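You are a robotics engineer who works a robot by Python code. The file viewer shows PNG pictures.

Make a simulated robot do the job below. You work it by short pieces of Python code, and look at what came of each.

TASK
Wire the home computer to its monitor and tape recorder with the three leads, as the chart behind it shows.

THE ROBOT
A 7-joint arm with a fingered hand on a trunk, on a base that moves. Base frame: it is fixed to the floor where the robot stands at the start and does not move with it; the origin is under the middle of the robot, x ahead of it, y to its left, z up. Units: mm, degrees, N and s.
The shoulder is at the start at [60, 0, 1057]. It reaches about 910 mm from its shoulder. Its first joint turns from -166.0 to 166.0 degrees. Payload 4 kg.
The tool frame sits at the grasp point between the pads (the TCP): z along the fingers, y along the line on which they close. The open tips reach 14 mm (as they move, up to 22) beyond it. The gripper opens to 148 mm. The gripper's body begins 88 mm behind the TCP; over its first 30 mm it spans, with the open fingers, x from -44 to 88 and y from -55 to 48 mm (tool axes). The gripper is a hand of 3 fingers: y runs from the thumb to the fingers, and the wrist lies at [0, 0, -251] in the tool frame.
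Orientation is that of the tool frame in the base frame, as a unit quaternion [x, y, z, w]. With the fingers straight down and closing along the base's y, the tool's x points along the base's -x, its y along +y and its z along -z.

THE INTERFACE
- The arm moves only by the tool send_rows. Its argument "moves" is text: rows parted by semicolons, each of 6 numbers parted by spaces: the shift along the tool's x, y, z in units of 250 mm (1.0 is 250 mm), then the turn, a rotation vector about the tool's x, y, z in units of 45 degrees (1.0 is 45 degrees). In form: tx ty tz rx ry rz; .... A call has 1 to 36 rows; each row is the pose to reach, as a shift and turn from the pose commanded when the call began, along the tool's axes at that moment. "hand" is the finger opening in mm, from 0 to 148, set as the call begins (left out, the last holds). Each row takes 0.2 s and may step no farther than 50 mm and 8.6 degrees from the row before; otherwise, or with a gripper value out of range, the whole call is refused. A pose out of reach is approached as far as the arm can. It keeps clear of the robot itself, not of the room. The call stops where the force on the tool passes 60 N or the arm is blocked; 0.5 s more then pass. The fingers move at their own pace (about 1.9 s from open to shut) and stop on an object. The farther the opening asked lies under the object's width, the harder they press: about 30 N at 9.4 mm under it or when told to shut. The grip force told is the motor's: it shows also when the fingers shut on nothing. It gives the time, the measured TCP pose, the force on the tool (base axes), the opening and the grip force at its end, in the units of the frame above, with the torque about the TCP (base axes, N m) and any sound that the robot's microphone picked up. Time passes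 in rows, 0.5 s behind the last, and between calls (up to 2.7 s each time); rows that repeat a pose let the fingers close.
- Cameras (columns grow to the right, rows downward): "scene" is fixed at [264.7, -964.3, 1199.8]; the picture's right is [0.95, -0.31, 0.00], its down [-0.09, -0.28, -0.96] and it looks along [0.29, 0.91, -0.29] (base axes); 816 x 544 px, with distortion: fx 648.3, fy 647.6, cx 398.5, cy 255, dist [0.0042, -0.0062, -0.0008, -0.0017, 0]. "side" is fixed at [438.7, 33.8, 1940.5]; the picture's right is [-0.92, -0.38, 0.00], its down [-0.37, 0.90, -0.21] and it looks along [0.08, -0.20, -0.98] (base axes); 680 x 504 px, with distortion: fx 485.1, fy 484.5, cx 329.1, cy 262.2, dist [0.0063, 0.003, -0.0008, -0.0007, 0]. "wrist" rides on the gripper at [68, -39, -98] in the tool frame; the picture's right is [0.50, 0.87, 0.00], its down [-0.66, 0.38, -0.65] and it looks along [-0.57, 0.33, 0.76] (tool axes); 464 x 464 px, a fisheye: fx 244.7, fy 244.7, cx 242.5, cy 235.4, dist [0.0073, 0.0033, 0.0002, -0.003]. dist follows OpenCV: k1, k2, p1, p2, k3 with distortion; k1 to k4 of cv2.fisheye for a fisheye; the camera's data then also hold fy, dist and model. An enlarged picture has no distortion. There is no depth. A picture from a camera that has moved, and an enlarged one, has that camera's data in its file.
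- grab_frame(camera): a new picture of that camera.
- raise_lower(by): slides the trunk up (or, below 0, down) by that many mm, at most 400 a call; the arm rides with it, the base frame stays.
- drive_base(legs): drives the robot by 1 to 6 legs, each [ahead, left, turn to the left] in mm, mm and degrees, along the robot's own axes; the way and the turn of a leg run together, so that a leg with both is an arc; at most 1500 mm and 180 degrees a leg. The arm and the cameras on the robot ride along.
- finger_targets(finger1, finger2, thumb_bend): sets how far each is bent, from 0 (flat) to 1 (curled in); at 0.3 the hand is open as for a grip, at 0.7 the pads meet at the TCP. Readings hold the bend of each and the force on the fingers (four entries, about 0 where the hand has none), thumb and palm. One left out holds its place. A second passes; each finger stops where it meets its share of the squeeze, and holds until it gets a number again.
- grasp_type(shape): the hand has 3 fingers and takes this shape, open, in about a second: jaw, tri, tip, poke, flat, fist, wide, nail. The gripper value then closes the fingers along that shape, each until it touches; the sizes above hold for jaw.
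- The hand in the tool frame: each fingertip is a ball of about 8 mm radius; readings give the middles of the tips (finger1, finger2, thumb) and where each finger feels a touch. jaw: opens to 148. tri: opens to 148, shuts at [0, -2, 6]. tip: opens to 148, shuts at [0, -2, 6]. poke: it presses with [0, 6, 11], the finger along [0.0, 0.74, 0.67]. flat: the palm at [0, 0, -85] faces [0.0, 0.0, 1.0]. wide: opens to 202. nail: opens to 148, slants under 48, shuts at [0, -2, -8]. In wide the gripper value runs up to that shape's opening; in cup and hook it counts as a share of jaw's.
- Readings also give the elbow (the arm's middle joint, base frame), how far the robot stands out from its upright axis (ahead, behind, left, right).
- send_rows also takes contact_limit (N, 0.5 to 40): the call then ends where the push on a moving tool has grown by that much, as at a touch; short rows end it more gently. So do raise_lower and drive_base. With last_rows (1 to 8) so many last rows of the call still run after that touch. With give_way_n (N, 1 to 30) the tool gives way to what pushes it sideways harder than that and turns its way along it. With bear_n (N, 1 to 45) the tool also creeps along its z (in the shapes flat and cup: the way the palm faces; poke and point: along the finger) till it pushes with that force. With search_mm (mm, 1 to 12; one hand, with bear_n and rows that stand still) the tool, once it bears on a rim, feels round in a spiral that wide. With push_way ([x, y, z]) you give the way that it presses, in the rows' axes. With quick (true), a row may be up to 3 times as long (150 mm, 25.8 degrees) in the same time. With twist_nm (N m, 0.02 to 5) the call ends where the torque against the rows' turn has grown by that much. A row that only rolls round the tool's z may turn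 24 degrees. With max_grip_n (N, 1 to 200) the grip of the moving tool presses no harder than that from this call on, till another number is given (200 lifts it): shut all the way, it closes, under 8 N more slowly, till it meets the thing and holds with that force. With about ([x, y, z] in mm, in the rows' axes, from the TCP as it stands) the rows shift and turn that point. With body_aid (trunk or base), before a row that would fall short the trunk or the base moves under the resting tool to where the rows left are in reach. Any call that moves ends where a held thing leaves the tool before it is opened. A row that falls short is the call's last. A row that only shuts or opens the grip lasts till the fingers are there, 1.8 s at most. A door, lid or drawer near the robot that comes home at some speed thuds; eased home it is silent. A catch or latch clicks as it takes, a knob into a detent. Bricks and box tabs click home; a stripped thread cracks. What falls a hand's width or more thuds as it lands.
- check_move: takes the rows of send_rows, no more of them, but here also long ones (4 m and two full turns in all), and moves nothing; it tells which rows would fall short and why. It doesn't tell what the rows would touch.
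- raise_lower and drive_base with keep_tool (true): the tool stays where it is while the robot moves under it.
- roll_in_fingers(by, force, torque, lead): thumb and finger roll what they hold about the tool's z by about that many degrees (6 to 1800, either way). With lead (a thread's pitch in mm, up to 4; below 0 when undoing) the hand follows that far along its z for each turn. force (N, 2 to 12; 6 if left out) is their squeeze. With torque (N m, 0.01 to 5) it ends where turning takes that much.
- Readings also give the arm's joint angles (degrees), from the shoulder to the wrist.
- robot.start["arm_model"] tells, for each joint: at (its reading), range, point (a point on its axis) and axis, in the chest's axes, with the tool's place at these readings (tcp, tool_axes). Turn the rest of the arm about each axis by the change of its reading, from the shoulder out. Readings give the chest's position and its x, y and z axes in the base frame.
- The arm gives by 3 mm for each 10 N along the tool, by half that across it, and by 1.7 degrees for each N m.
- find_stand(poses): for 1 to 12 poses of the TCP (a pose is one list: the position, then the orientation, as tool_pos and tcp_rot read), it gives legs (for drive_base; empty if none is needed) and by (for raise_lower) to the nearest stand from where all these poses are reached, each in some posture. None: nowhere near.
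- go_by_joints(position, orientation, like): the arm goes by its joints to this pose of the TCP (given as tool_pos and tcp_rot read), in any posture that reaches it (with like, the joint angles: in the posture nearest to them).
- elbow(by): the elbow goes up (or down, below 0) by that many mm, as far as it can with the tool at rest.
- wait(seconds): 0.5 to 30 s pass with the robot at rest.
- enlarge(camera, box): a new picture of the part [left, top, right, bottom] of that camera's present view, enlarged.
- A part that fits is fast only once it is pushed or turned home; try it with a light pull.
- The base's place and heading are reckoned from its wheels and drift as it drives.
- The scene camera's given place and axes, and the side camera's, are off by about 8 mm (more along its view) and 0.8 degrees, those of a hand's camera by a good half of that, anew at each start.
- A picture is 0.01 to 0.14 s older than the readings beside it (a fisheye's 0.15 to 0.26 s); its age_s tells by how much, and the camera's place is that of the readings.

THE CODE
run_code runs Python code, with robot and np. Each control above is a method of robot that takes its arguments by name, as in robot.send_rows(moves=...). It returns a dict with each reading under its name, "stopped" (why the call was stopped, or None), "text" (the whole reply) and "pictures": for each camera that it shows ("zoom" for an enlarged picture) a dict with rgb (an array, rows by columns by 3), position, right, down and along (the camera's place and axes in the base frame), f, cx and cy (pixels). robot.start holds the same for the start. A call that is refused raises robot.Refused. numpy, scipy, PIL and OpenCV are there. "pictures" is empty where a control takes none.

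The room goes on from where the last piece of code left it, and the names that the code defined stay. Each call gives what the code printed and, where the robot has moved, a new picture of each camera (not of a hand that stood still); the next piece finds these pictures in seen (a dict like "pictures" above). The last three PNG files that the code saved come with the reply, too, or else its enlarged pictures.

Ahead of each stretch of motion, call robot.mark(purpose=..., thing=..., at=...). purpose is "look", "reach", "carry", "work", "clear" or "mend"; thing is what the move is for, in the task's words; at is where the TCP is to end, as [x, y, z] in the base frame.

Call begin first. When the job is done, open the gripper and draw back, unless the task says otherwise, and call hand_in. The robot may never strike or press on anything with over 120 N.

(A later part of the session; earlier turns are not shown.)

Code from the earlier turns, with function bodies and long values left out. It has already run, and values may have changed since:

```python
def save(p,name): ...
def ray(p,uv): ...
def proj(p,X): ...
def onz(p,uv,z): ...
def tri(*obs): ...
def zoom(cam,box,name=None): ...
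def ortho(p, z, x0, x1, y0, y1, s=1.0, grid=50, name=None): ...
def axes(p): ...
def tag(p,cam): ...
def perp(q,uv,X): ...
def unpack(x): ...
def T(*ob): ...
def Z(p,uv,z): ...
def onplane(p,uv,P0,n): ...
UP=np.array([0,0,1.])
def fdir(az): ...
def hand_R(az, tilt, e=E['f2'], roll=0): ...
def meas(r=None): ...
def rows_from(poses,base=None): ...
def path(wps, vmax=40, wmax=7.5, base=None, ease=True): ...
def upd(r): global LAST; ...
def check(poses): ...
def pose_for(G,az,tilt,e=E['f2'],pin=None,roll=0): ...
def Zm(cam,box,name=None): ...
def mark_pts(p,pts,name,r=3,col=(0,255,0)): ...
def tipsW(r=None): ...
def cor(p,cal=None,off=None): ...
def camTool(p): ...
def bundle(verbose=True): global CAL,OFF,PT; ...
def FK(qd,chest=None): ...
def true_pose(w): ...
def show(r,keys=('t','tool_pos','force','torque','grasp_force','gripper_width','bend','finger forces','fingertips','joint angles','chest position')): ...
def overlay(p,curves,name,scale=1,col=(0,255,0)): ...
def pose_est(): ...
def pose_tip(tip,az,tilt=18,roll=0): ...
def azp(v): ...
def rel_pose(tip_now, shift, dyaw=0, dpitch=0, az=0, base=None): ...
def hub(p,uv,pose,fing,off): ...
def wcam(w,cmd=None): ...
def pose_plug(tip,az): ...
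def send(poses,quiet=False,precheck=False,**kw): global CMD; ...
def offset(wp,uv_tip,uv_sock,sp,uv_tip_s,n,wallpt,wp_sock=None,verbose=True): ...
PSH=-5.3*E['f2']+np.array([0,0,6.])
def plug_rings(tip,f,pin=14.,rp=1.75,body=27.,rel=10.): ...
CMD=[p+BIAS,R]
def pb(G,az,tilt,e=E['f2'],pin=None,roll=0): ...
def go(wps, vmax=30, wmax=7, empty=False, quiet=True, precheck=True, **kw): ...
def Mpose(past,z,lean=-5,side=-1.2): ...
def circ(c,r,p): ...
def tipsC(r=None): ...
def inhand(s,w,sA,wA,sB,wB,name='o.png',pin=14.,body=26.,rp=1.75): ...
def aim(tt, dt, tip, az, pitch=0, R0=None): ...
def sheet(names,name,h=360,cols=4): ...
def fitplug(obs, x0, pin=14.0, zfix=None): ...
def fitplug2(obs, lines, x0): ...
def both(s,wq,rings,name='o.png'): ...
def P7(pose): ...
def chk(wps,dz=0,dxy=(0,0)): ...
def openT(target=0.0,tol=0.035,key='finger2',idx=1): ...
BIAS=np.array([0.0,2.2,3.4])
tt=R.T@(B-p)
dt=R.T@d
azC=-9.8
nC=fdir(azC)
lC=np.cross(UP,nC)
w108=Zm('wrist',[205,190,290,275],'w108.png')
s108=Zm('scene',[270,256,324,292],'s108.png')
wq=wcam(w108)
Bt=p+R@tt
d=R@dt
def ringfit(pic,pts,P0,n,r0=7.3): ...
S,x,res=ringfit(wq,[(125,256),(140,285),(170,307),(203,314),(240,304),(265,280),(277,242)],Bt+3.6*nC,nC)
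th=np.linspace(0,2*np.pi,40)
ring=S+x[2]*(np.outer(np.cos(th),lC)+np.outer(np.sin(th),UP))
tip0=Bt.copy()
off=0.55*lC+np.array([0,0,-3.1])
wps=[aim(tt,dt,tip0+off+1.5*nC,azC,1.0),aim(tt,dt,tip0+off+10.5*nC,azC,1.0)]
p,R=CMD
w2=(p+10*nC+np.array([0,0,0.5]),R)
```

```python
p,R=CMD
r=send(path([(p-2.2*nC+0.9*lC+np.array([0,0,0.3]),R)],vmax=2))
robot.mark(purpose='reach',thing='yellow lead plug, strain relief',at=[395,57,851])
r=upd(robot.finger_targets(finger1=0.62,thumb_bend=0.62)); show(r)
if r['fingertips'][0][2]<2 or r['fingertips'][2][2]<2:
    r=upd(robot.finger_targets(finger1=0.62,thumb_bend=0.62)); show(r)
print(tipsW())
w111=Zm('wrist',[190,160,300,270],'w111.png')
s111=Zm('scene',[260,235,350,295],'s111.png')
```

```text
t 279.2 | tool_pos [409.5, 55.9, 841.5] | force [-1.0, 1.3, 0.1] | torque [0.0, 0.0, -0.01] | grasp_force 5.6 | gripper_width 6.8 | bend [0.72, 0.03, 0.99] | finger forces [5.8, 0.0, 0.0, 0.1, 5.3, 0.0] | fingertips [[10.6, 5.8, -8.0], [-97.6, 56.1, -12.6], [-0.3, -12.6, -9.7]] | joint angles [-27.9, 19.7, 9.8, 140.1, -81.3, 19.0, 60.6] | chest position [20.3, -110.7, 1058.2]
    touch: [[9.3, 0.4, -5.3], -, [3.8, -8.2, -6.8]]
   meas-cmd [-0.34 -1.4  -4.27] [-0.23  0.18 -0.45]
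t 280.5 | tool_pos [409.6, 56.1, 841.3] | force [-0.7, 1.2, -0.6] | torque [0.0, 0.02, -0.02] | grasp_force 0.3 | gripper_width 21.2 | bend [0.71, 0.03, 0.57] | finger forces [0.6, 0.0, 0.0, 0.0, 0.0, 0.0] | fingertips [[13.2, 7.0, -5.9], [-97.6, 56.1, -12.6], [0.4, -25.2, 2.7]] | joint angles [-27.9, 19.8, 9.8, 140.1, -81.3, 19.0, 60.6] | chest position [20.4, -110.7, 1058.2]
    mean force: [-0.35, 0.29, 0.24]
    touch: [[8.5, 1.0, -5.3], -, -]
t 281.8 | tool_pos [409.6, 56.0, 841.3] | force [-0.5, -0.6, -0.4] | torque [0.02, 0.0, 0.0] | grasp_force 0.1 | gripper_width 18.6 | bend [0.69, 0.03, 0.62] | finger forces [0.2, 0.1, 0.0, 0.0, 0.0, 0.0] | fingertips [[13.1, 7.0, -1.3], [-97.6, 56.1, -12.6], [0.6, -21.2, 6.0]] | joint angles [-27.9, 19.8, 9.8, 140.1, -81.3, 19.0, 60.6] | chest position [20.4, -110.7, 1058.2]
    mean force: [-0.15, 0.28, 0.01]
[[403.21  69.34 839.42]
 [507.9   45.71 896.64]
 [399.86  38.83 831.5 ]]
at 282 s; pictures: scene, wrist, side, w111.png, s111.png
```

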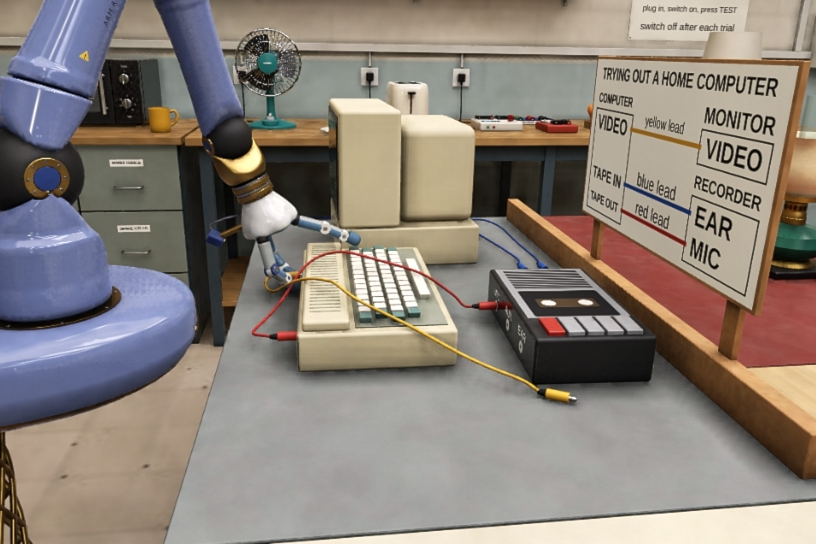

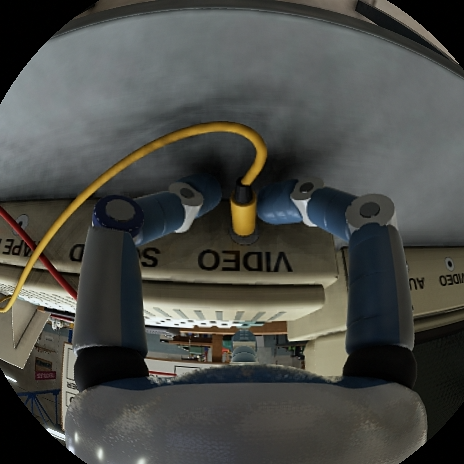

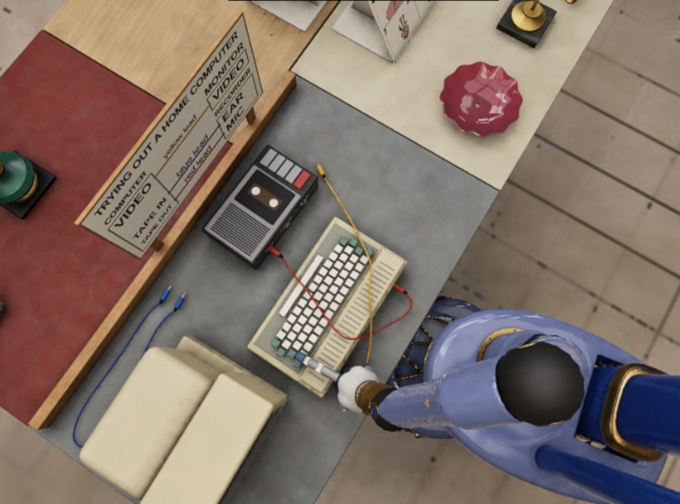

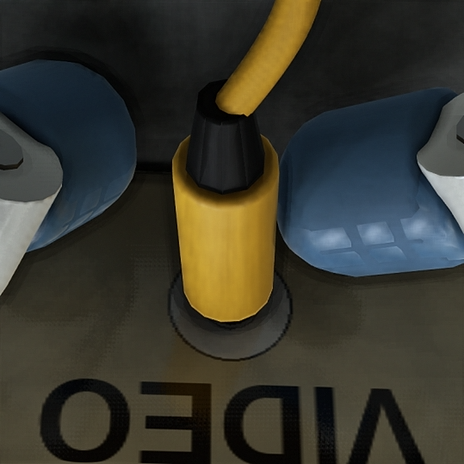

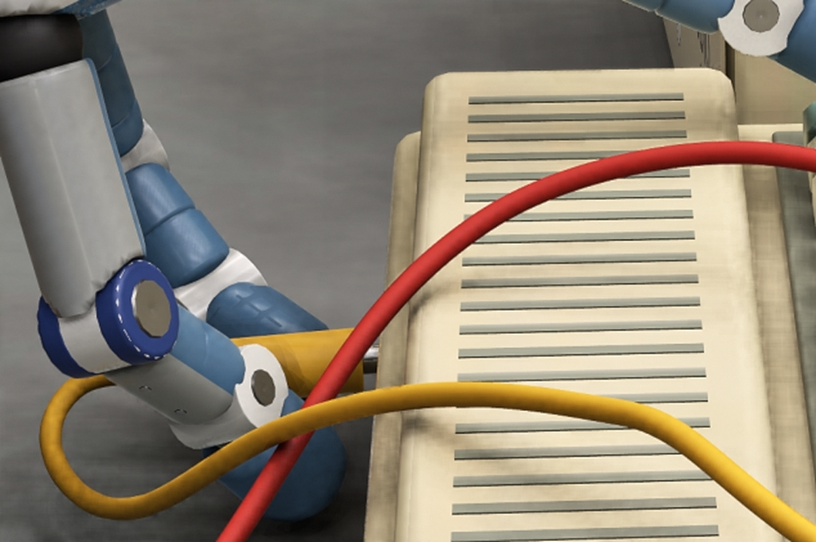

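```python
wq=wcam(w111)
B,d,e=fitplug2([(s111,(362,360),9),(wq,(228,279),9),(wq,(226,165),35),(wq,(222,102),45)],[(s111,(240,369),1)],[428,50,841,-8,0]); print(B,azp(d),e)
a=Z(s111,(396,140),866); s_=Zm('scene',[280,235,340,375]); b=Z(s_,(358,405),866); print(a,b,azp(a-b)[0]-90)
azC=azp(a-b)[0]-90; nC=fdir(azC); lC=np.cross(UP,nC)
face=B-9*d; print('face gap',(a-face)@nC)
for uv in((432,85),(683,97),(716,74),(735,125)): X=Z(s111,uv,884); print(X,round((X-a)@nC,1))
S,x,res=ringfit(wq,[(168,300),(180,335),(205,355),(232,360),(262,353),(285,332),(293,305)],face+nC*((a-face)@nC),nC); print(S,x,res)
both(s111,wq,plug_rings(B,d,pin=9,rp=2.7,body=26))
```

```text
[427.25  53.35 839.89] (np.float64(-4.6), np.float64(0.89)) [ 0.5  0.1  0.4 -0.2 -0.1 -0.4 -0.3 -0.2 -0.4  0.   0.1  0.  -0.4]
[433.  102.8 866. ] [ 365.7 -251.   866. ] -10.769999999999996
face gap 5.3511920599635285
[436.1  78.3 884. ] 7.6
[479.9  59.5 884. ] 54.2
[489.   72.5 884. ] 60.7
[485.4  39.9 884. ] 63.2
[423.71  53.98 841.08] [0.93 1.33 8.77] [-0.04 -0.02  0.12 -0.   -0.06 -0.07  0.09]
at 282 s; pictures: o.png
```

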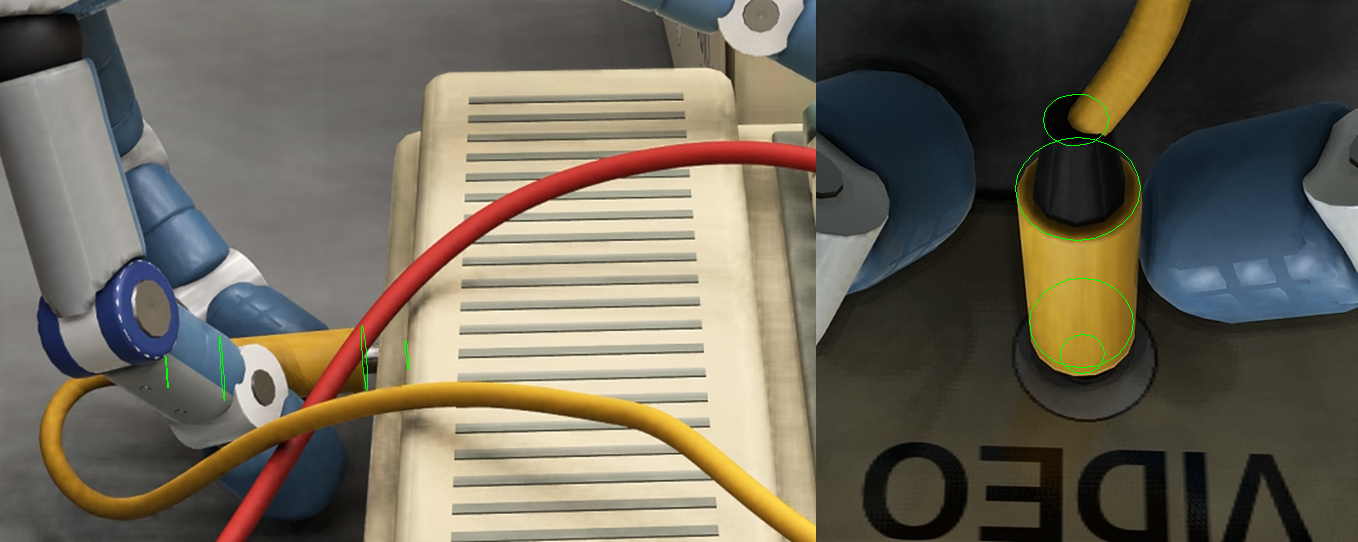

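```python
S=np.array([423.7,53.9,841.0])
Gr=S-(5.2+30.3)*nC; print(Gr)
g0=CMD[0]-BIAS+CMD[1]@PSH; print(g0,(g0-Gr)@lC)
wps=[pb(Gr+11*nC-0.8*lC+[0,0,0],-8,24,pin=PSH),pb(Gr+4*nC-2*lC+[0,0,4.5],azC,25,pin=PSH)]
r=send(path(wps,vmax=4,wmax=1.6),precheck=True,contact_limit=3,max_grip_n=45)
print(tipsW())
w112=Zm('wrist',[190,150,300,260],'w112.png')
s112=Zm('scene',[260,235,350,295],'s112.png')
```

```text
[388.83  60.53 841.  ]
[407.33  55.35 834.77] -1.6351879813356551
t 283.5 | tool_pos [395.2, 58.4, 853.9] | force [0.2, -0.4, -0.3] | torque [0.03, 0.0, 0.01] | grasp_force 0.0 | gripper_width 24.2 | bend [0.62, 0.03, 0.62] | finger forces [0.0, 0.0, 0.0, 0.0, 0.0, 0.1] | fingertips [[18.8, 11.5, 5.9], [-97.6, 56.1, -12.6], [0.6, -21.2, 6.0]] | joint angles [-30.9, 17.3, 11.2, 141.8, -77.9, 23.1, 66.0] | chest position [20.4, -110.7, 1058.2]
   meas-cmd [ 0.59 -1.2  -2.68] [ 0.11  0.16 -0.31]
[[391.97  78.77 844.15]
 [490.22  39.49 912.59]
 [384.3   42.15 843.76]]
at 283 s; pictures: scene, wrist, side, w112.png, s112.png
```

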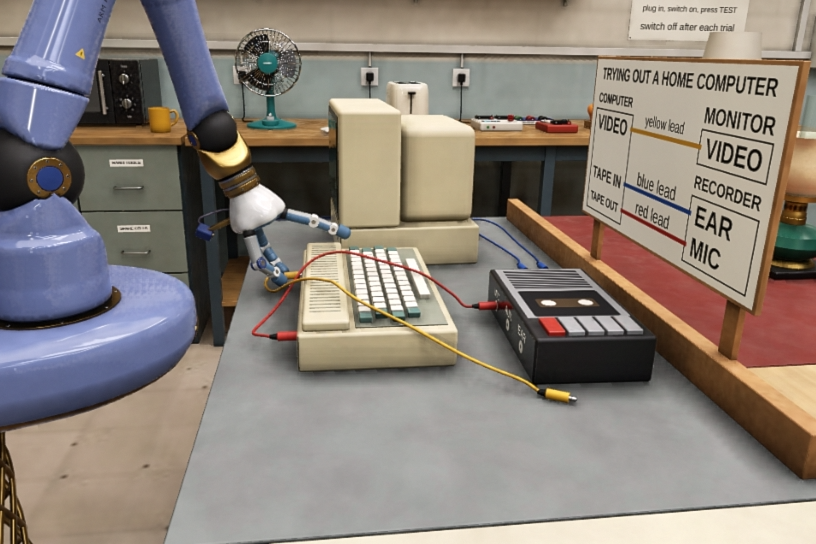

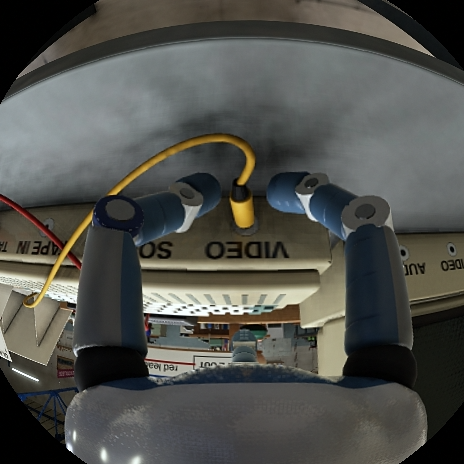

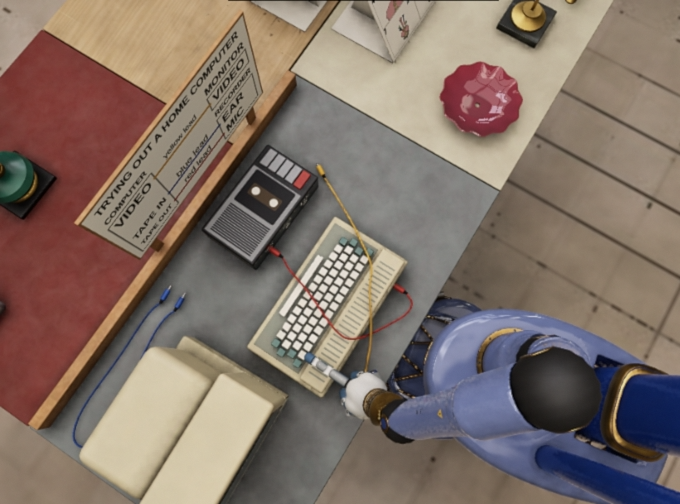

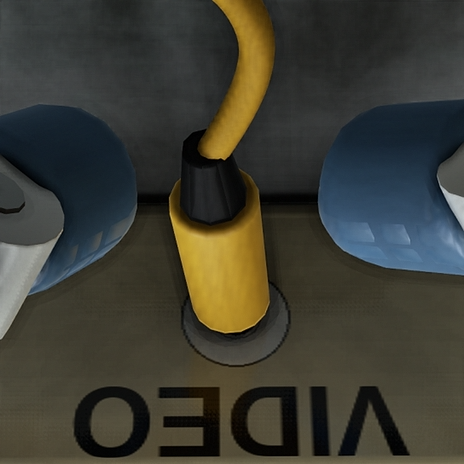

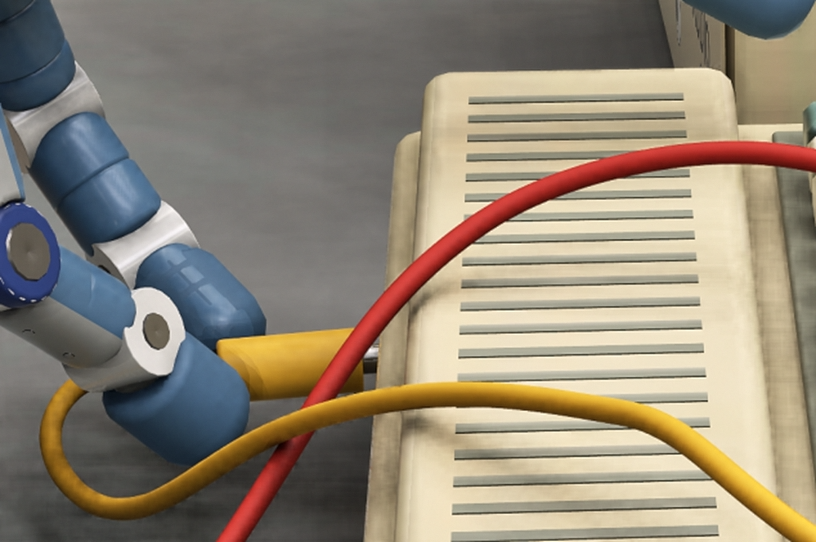

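```python
Gq=Gr-2.6*nC-1.5*lC+np.array([0,0,-0.9])
Lw=[pb(Gr+9*nC-2.5*lC+[0,0,6],azC,31.5,pin=PSH),pb(Gr+10*nC-2.5*lC+[0,0,3.3],azC,31.5,pin=PSH),pb(Gq,azC,25.3,pin=PSH),pb(Gq+10*nC,azC,29.8,pin=PSH)]
print(robot.check_move(moves=rows_from(path(Lw,vmax=2.6,wmax=1.2)))['text'])
for p,R in Lw:
    w=p+R@np.array([0,0,-251.]); print(np.linalg.norm(w-np.array([80.4,-110.7,1058.2])))
w=CMD[0]+CMD[1]@np.array([0,0,-251.]); print('now',np.linalg.norm(w-np.array([80.4,-110.7,1058.2])))
print([(j.get('range')) for j in robot.start['arm_model']['joints']] if isinstance(robot.start['arm_model'],dict) and 'joints' in robot.start['arm_model'] else robot.start['arm_model'])
```

```text
every row is in reach
fingertips at the last pose, as now bent (base frame): [[396.0, 79.0, 838.0], [488.0, 41.0, 915.0], [388.0, 41.0, 838.0]]
271.11088379654984
271.5380525563818
279.7420701351222
274.6085809805685
now 284.4548233662511
{'at': [-10.87, -30.64, -56.92, 110.63, -25.31, 87.55, -130.83], 'range': [[-164.0, 164.0], [-84.0, 118.0], [-147.0, 147.0], [2.0, 147.0], [-164.0, 164.0], [-115.0, 115.0], [-172.0, 172.0]], 'point': [[60.1, 0.0, -161.7], [60.1, 0.0, 0.2], [9.5, -9.7, 87.1], [-85.8, -59.2, 300.0], [-16.7, -139.5, 328.5], [149.5, -283.2, 319.1], [149.5, -283.2, 249.1]], 'axis': [[-0.0001, 0.0, -1.0], [-0.1886, 0.9821, 0.0], [-0.5005, -0.0961, 0.8604], [0.6051, 0.672, 0.427], [0.7558, -0.6534, -0.0428], [0.6539, 0.7565, -0.0001], [-0.0001, 0.0, -1.0]], 'slides': [False, False, False, False, False, False, False], 'tcp': [149.5, -283.2, 68.4], 'tool_axes': [[-1.0, 0.0001, 0.0001], [0.0001, 1.0, 0.0], [-0.0001, 0.0, -1.0]]}
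at 283 s; pictures: scene, wrist, side
```

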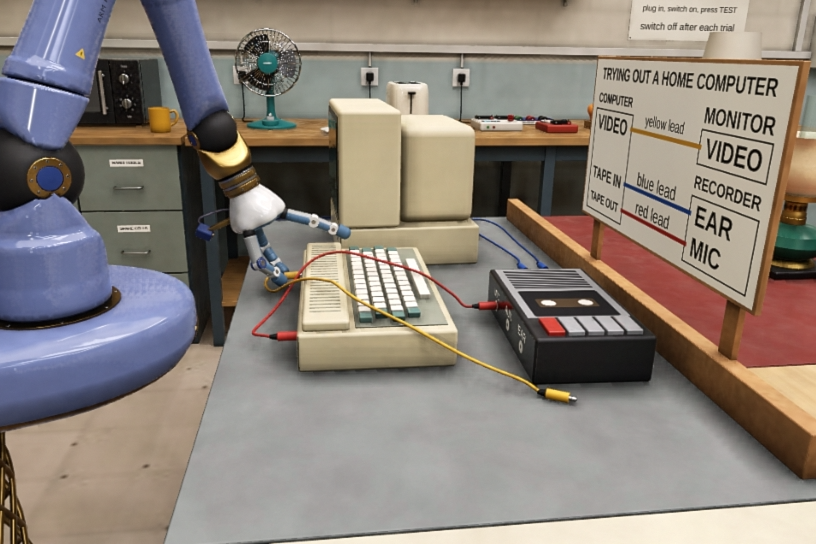

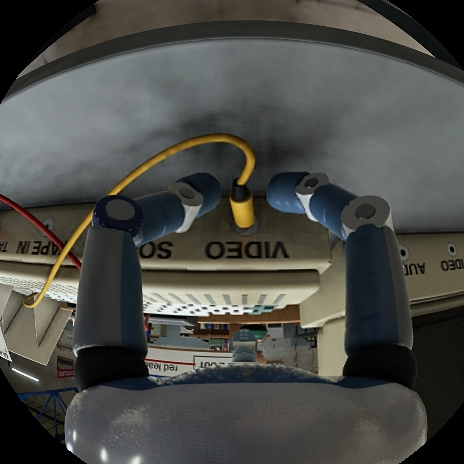

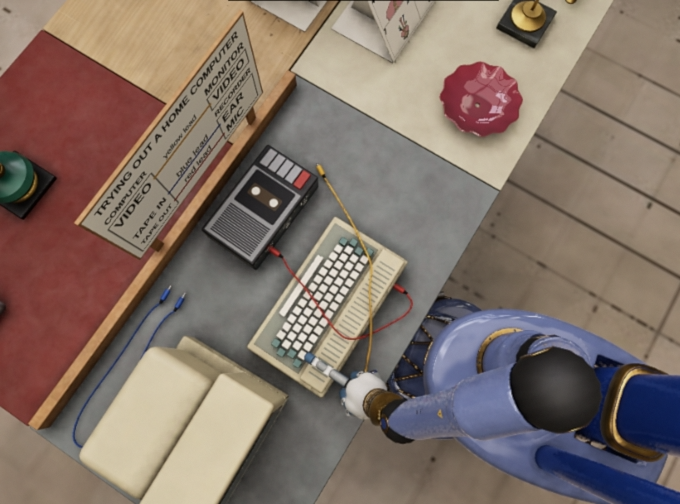

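```python
robot.mark(purpose='work',thing='computer case, held for the yellow plug',at=list(np.round(pose_for(Gq,azC,25.3,pin=PSH)[0],1)))
r=send(path([pb(Gr+10*nC-3.2*lC+[0,0,6.5],azC,31.5,pin=PSH)],vmax=3,wmax=2),contact_limit=3)
r=upd(robot.finger_targets(finger2=0.28)); show(r)
if r['bend'][1]<0.25: r=upd(robot.wait(seconds=0.8)); show(r)
print(tipsW(), (tipsW()[1]-S)@nC)
w113=Zm('wrist',[190,150,300,260],'w113.png')
s113=Zm('scene',[260,220,372,295],'s113.png')
```

```text
t 284.9 | tool_pos [399.0, 55.2, 856.5] | force [0.9, 0.6, 0.3] | torque [0.04, -0.02, 0.0] | grasp_force 0.0 | gripper_width 24.2 | bend [0.62, 0.03, 0.62] | finger forces [0.1, 0.0, 0.0, 0.1, 0.0, 0.1] | fingertips [[18.8, 11.5, 5.9], [-97.6, 56.1, -12.6], [0.6, -21.2, 6.0]] | joint angles [-35.0, 18.1, 10.1, 144.1, -91.9, 28.4, 82.6] | chest position [20.4, -110.7, 1058.3]
   meas-cmd [-0.41 -2.26 -2.29] [-0.02  0.47 -0.34]
t 285.7 | tool_pos [399.0, 55.0, 856.5] | force [-0.2, -0.5, -0.1] | torque [0.01, 0.01, -0.04] | grasp_force 0.2 | gripper_width 24.2 | bend [0.62, 0.27, 0.62] | finger forces [0.0, 0.0, 0.1, 0.0, 0.1, 0.0] | fingertips [[18.8, 11.5, 5.9], [-73.6, 42.8, 4.7], [0.6, -22.9, 6.2]] | joint angles [-35.0, 18.1, 10.1, 144.1, -91.8, 28.4, 82.5] | chest position [20.4, -110.7, 1058.2]
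    mean force: [-0.15, 0.19, 0.02]
[[396.88  75.12 845.96]
 [472.95  40.83 896.51]
 [388.32  37.17 845.05]] 50.82729470122837
at 286 s; pictures: scene, wrist, side, w113.png, s113.png
```

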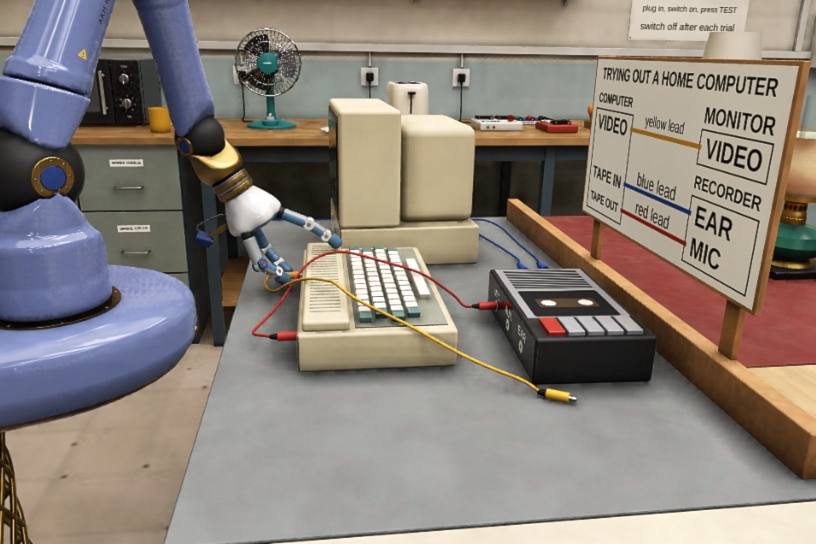

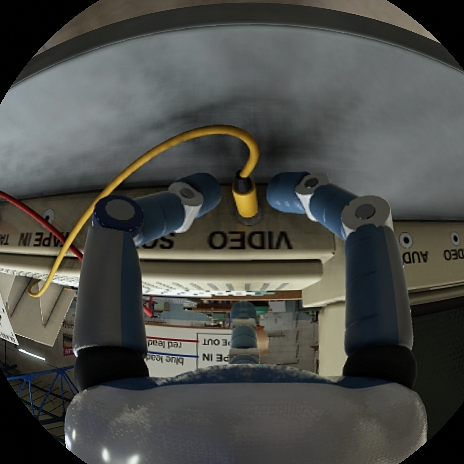

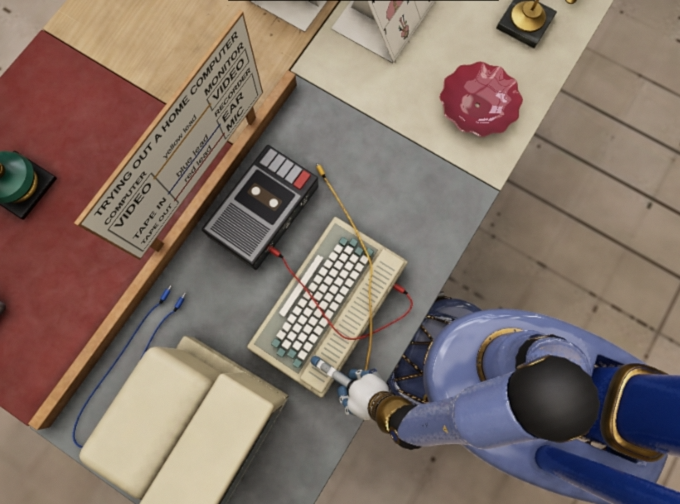

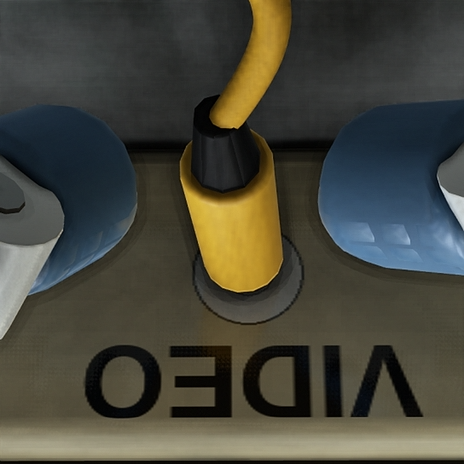

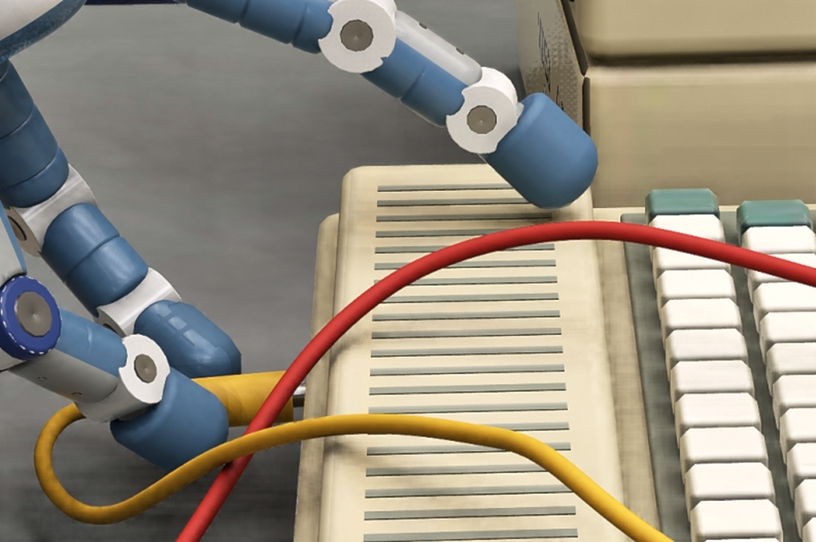

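```python
Gq=Gr-2.6*nC-2.2*lC+np.array([0,0,-0.9])
r=send(path([pb(Gr+9.5*nC-3.2*lC+[0,0,3.0],azC,31.3,pin=PSH),pb(Gq,azC,25.2,pin=PSH)],vmax=2.2,wmax=1.0),contact_limit=14)
print(tipsW(), (tipsW()[1]-S)@nC)
p,R=meas(); g=p+R@PSH; print('pinch',(g-Gr)@nC,(g-Gr)@lC,g[2]-Gr[2])
w114=Zm('wrist',[190,150,300,260],'w114.png')
s114=Zm('scene',[260,220,372,295],'s114.png')
```

```text
t 288.4 | tool_pos [392.2, 58.0, 851.9] | force [5.4, -3.2, 9.7] | torque [-0.09, -0.63, -0.09] | grasp_force 5.2 | gripper_width 24.2 | bend [0.62, 0.22, 0.62] | finger forces [0.1, 10.2, 0.1, 0.1, 0.0, 0.1] | fingertips [[18.8, 11.5, 5.9], [-79.0, 44.8, 2.5], [0.6, -22.9, 6.2]] | joint angles [-33.3, 17.7, 10.7, 142.9, -83.0, 24.9, 73.2] | chest position [20.4, -111.1, 1058.3]
    touch: [-, [-77.4, 43.9, 7.2], -]
   meas-cmd [ 4.14 -2.64  0.71] [-0.39 -1.59 -0.55]
[[389.4   78.29 841.86]
 [472.64  41.23 890.66]
 [380.63  40.38 840.99]] 50.445187661132586
pinch 1.7676010814042904 -1.8493425332205626 3.1537085550739903
at 288 s; pictures: scene, wrist, side, w114.png, s114.png
```

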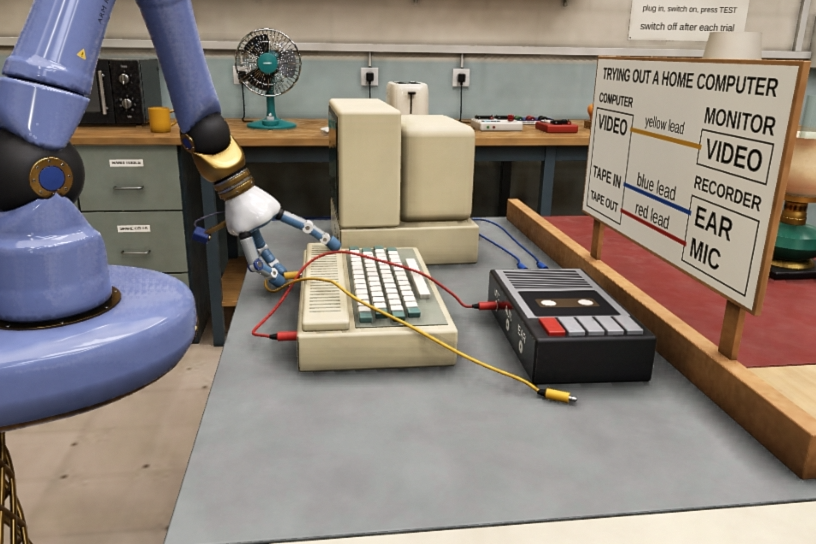

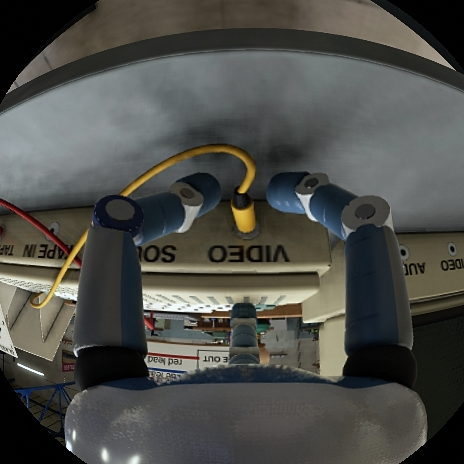

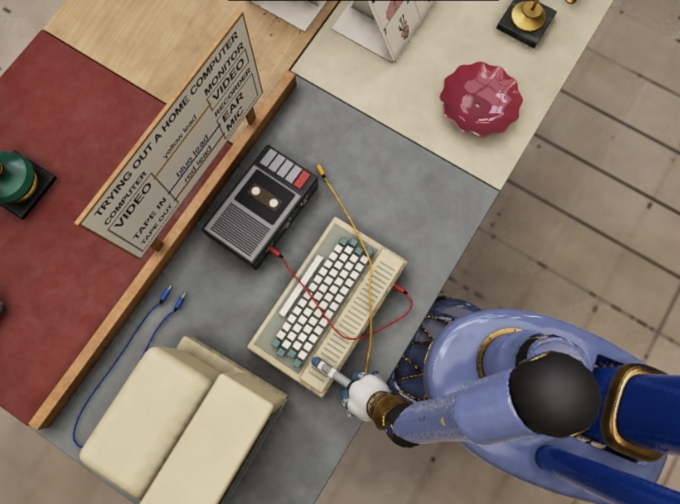

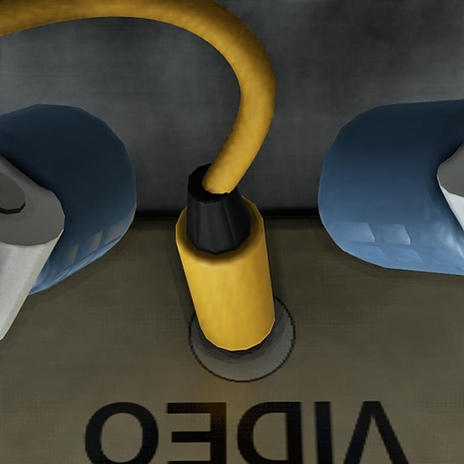

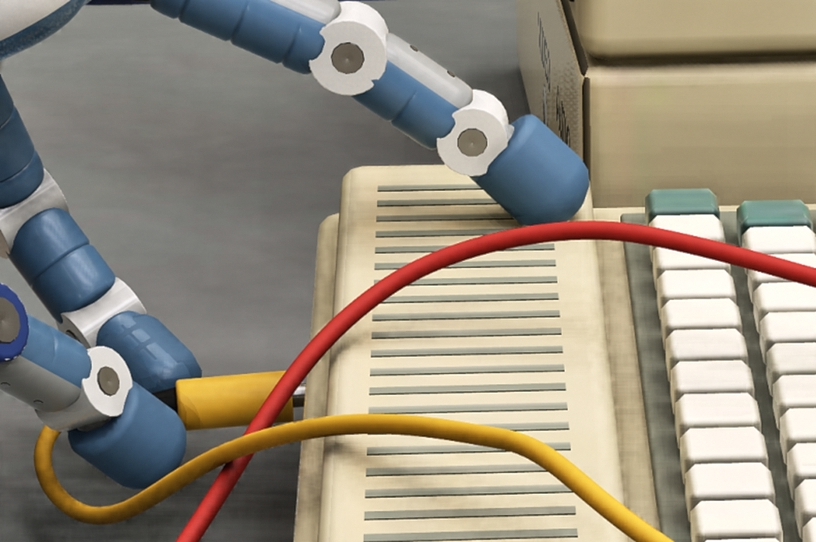

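```python
robot.mark(purpose='work',thing='yellow lead plug into computer VIDEO',at=list(np.round(CMD[0]-BIAS+11*nC,1)))
r=upd(robot.finger_targets(finger1=0.71,thumb_bend=0.70)); show(r)
print(tipsW())
w115=Zm('wrist',[190,150,300,260],'w115.png')
s115=Zm('scene',[270,256,324,292],'s115.png')
```

```text
t 289.5 | tool_pos [389.1, 59.4, 852.4] | force [-1.1, -0.5, 10.2] | torque [-0.09, -0.6, -0.02] | grasp_force 16.3 | gripper_width 6.1 | bend [0.64, 0.22, 0.71] | finger forces [11.6, 10.3, 0.0, 0.0, 10.9, 0.0] | fingertips [[12.2, 10.5, 8.9], [-79.5, 46.2, 2.6], [-0.5, -5.4, 4.3]] | joint angles [-33.3, 17.6, 10.9, 143.0, -82.6, 24.8, 73.0] | chest position [18.6, -112.5, 1058.1]
    mean force: [2.16, -1.76, 10.03]
    touch: [[7.9, 9.7, 9.5], [-77.0, 44.6, 5.7], [2.3, -0.9, 6.7]]
[[391.29  74.45 842.06]
 [471.01  43.36 891.07]
 [388.03  54.59 847.54]]
at 290 s; pictures: scene, wrist, side, w115.png, s115.png
```

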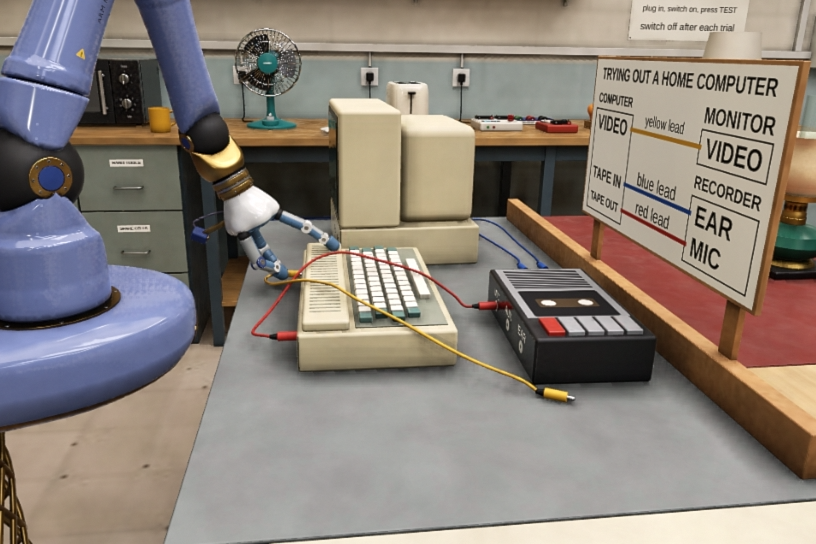

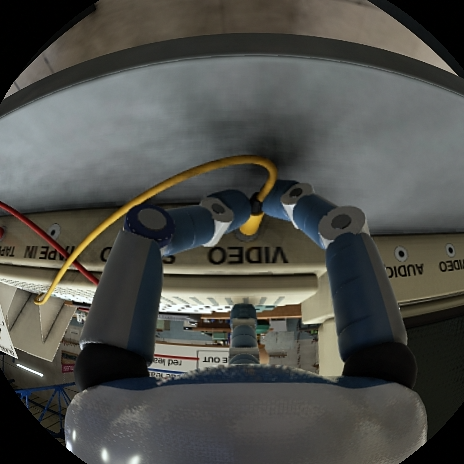

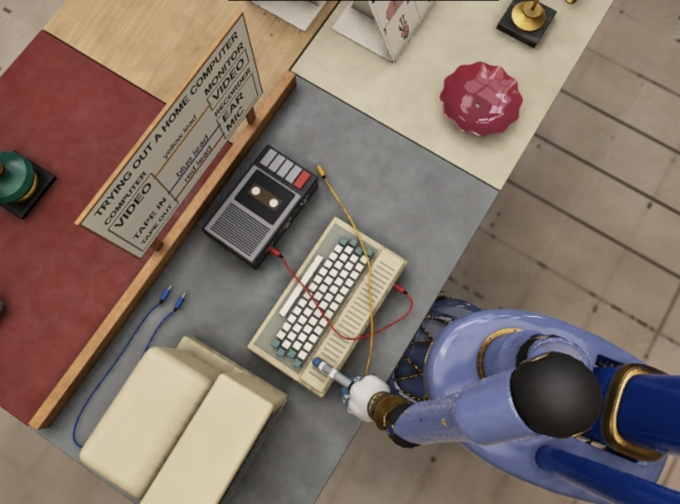

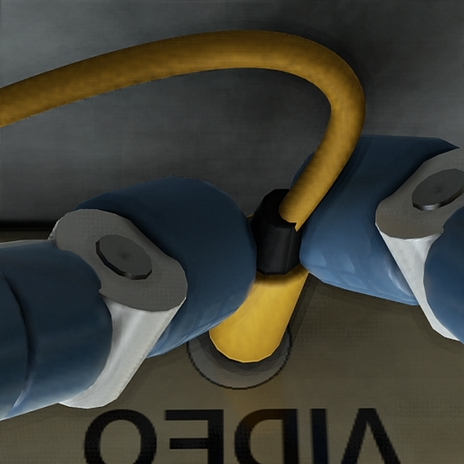

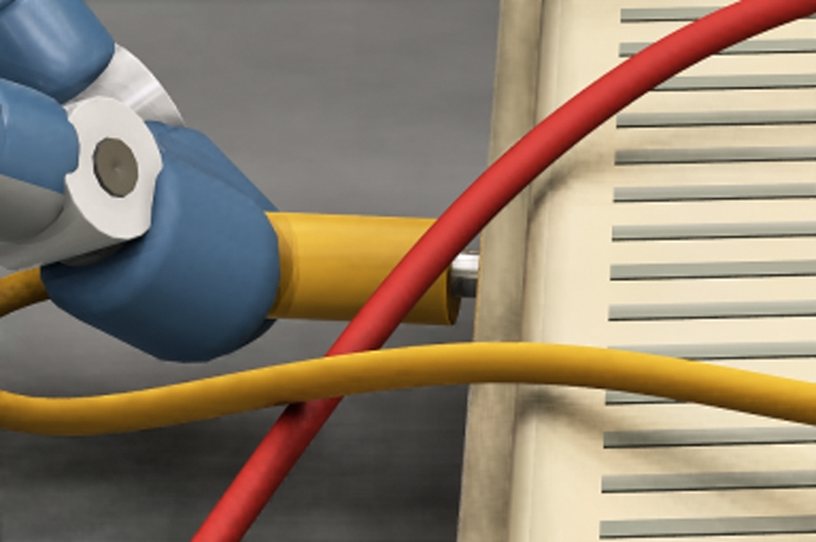

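```python
Gq2=Gq-3.8*lC+np.array([0,0,-0.7]); azq=azC+2.6
r=send(path([pb(Gq2,azq,25.6,pin=PSH)],vmax=1.5,wmax=1,ease=False),contact_limit=8)
w116=Zm('wrist',[190,150,300,260],'w116.png')
s116=Zm('scene',[270,256,324,292],'s116.png')
```

```text
t 290.9 | tool_pos [388.9, 55.4, 850.9] | force [1.3, -1.8, 11.7] | torque [-0.05, -0.7, -0.04] | grasp_force 15.3 | gripper_width 5.0 | bend [0.64, 0.22, 0.7] | finger forces [10.3, 10.8, 0.0, 0.1, 9.7, 0.0] | fingertips [[13.6, 10.0, 9.5], [-79.4, 44.7, 1.9], [-0.6, -1.7, 1.1]] | joint angles [-33.1, 17.1, 10.2, 144.5, -88.1, 23.6, 75.5] | chest position [18.8, -112.5, 1058.1]
    touch: [[8.5, 9.2, 8.5], [-76.3, 44.2, 6.4], [1.3, 2.2, 3.2]]
   meas-cmd [ 1.59 -1.61  0.4 ] [-0.15 -1.21 -0.59]
at 291 s; pictures: scene, wrist, side, w116.png, s116.png
```

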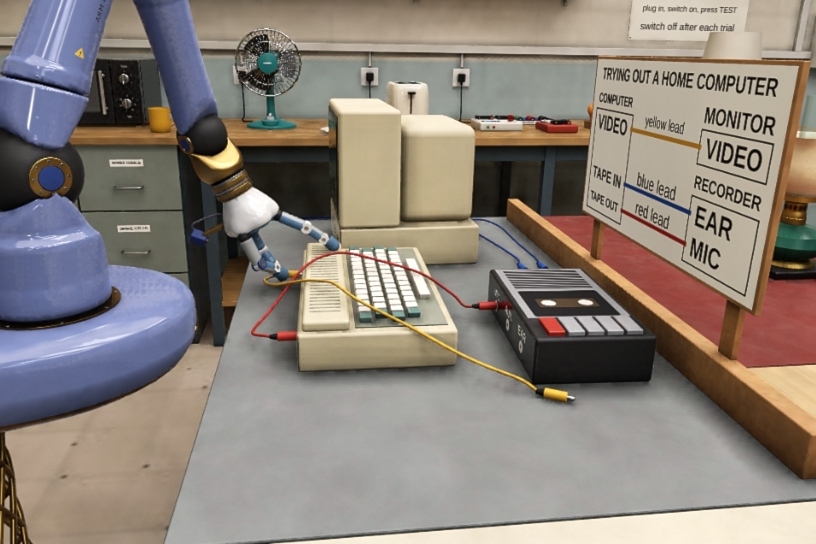

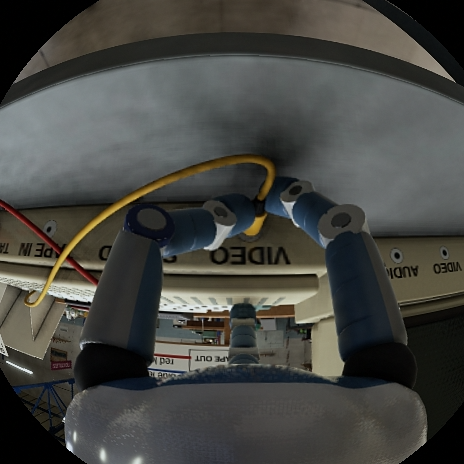

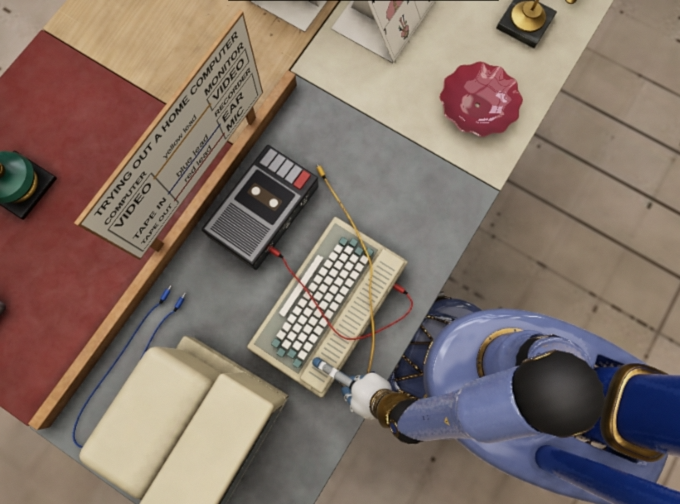

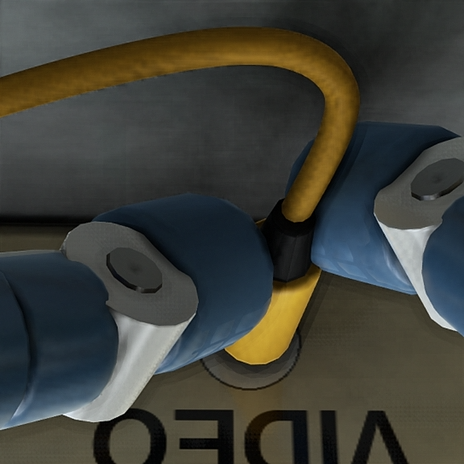

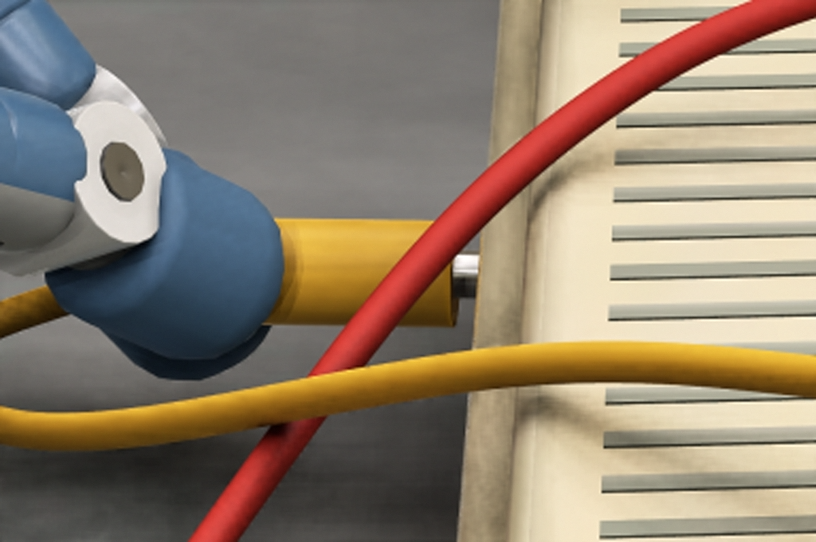

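```python
wps=[pb(Gq2+5*nC-1.2*lC+[0,0,-0.3],azq+0.8,27.1,pin=PSH),pb(Gq2+11.5*nC-1.0*lC+[0,0,-0.3],azq+0.8,30.3,pin=PSH)]
pa=path(wps,vmax=2.1,wmax=1.2,ease=False); print(len(pa))
r=send(pa+[pa[-1]],contact_limit=16,precheck=True)
print(tipsW(),(tipsW()[1]-S)@nC)
w117=Zm('wrist',[190,150,300,260],'w117.png')
s117=Zm('scene',[270,256,324,292],'s117.png')
```

```text
6
t 292.6 | tool_pos [396.1, 51.6, 849.0] | force [-6.5, -0.3, 8.7] | torque [-0.03, -0.49, 0.01] | grasp_force 16.0 | gripper_width 5.8 | bend [0.63, 0.26, 0.71] | finger forces [10.9, 8.1, 0.1, 0.0, 13.6, 0.0] | fingertips [[15.8, 8.2, 9.6], [-75.1, 43.0, 3.6], [-0.3, 0.8, -0.8]] | joint angles [-33.8, 18.5, 10.2, 146.4, -101.8, 27.4, 89.0] | chest position [18.3, -112.4, 1058.1]
    touch: [[12.0, 7.1, 10.0], [-71.5, 42.7, 8.7], [4.2, 2.1, 3.9]]
    heard: snap
   meas-cmd [-1.7  -2.4  -1.35] [ 0.08 -1.   -0.27]
[[394.92  66.94 835.88]
 [471.2   41.06 890.85]
 [396.32  52.11 850.03]] 49.0593602478212
at 293 s; pictures: scene, wrist, side, w117.png, s117.png
```

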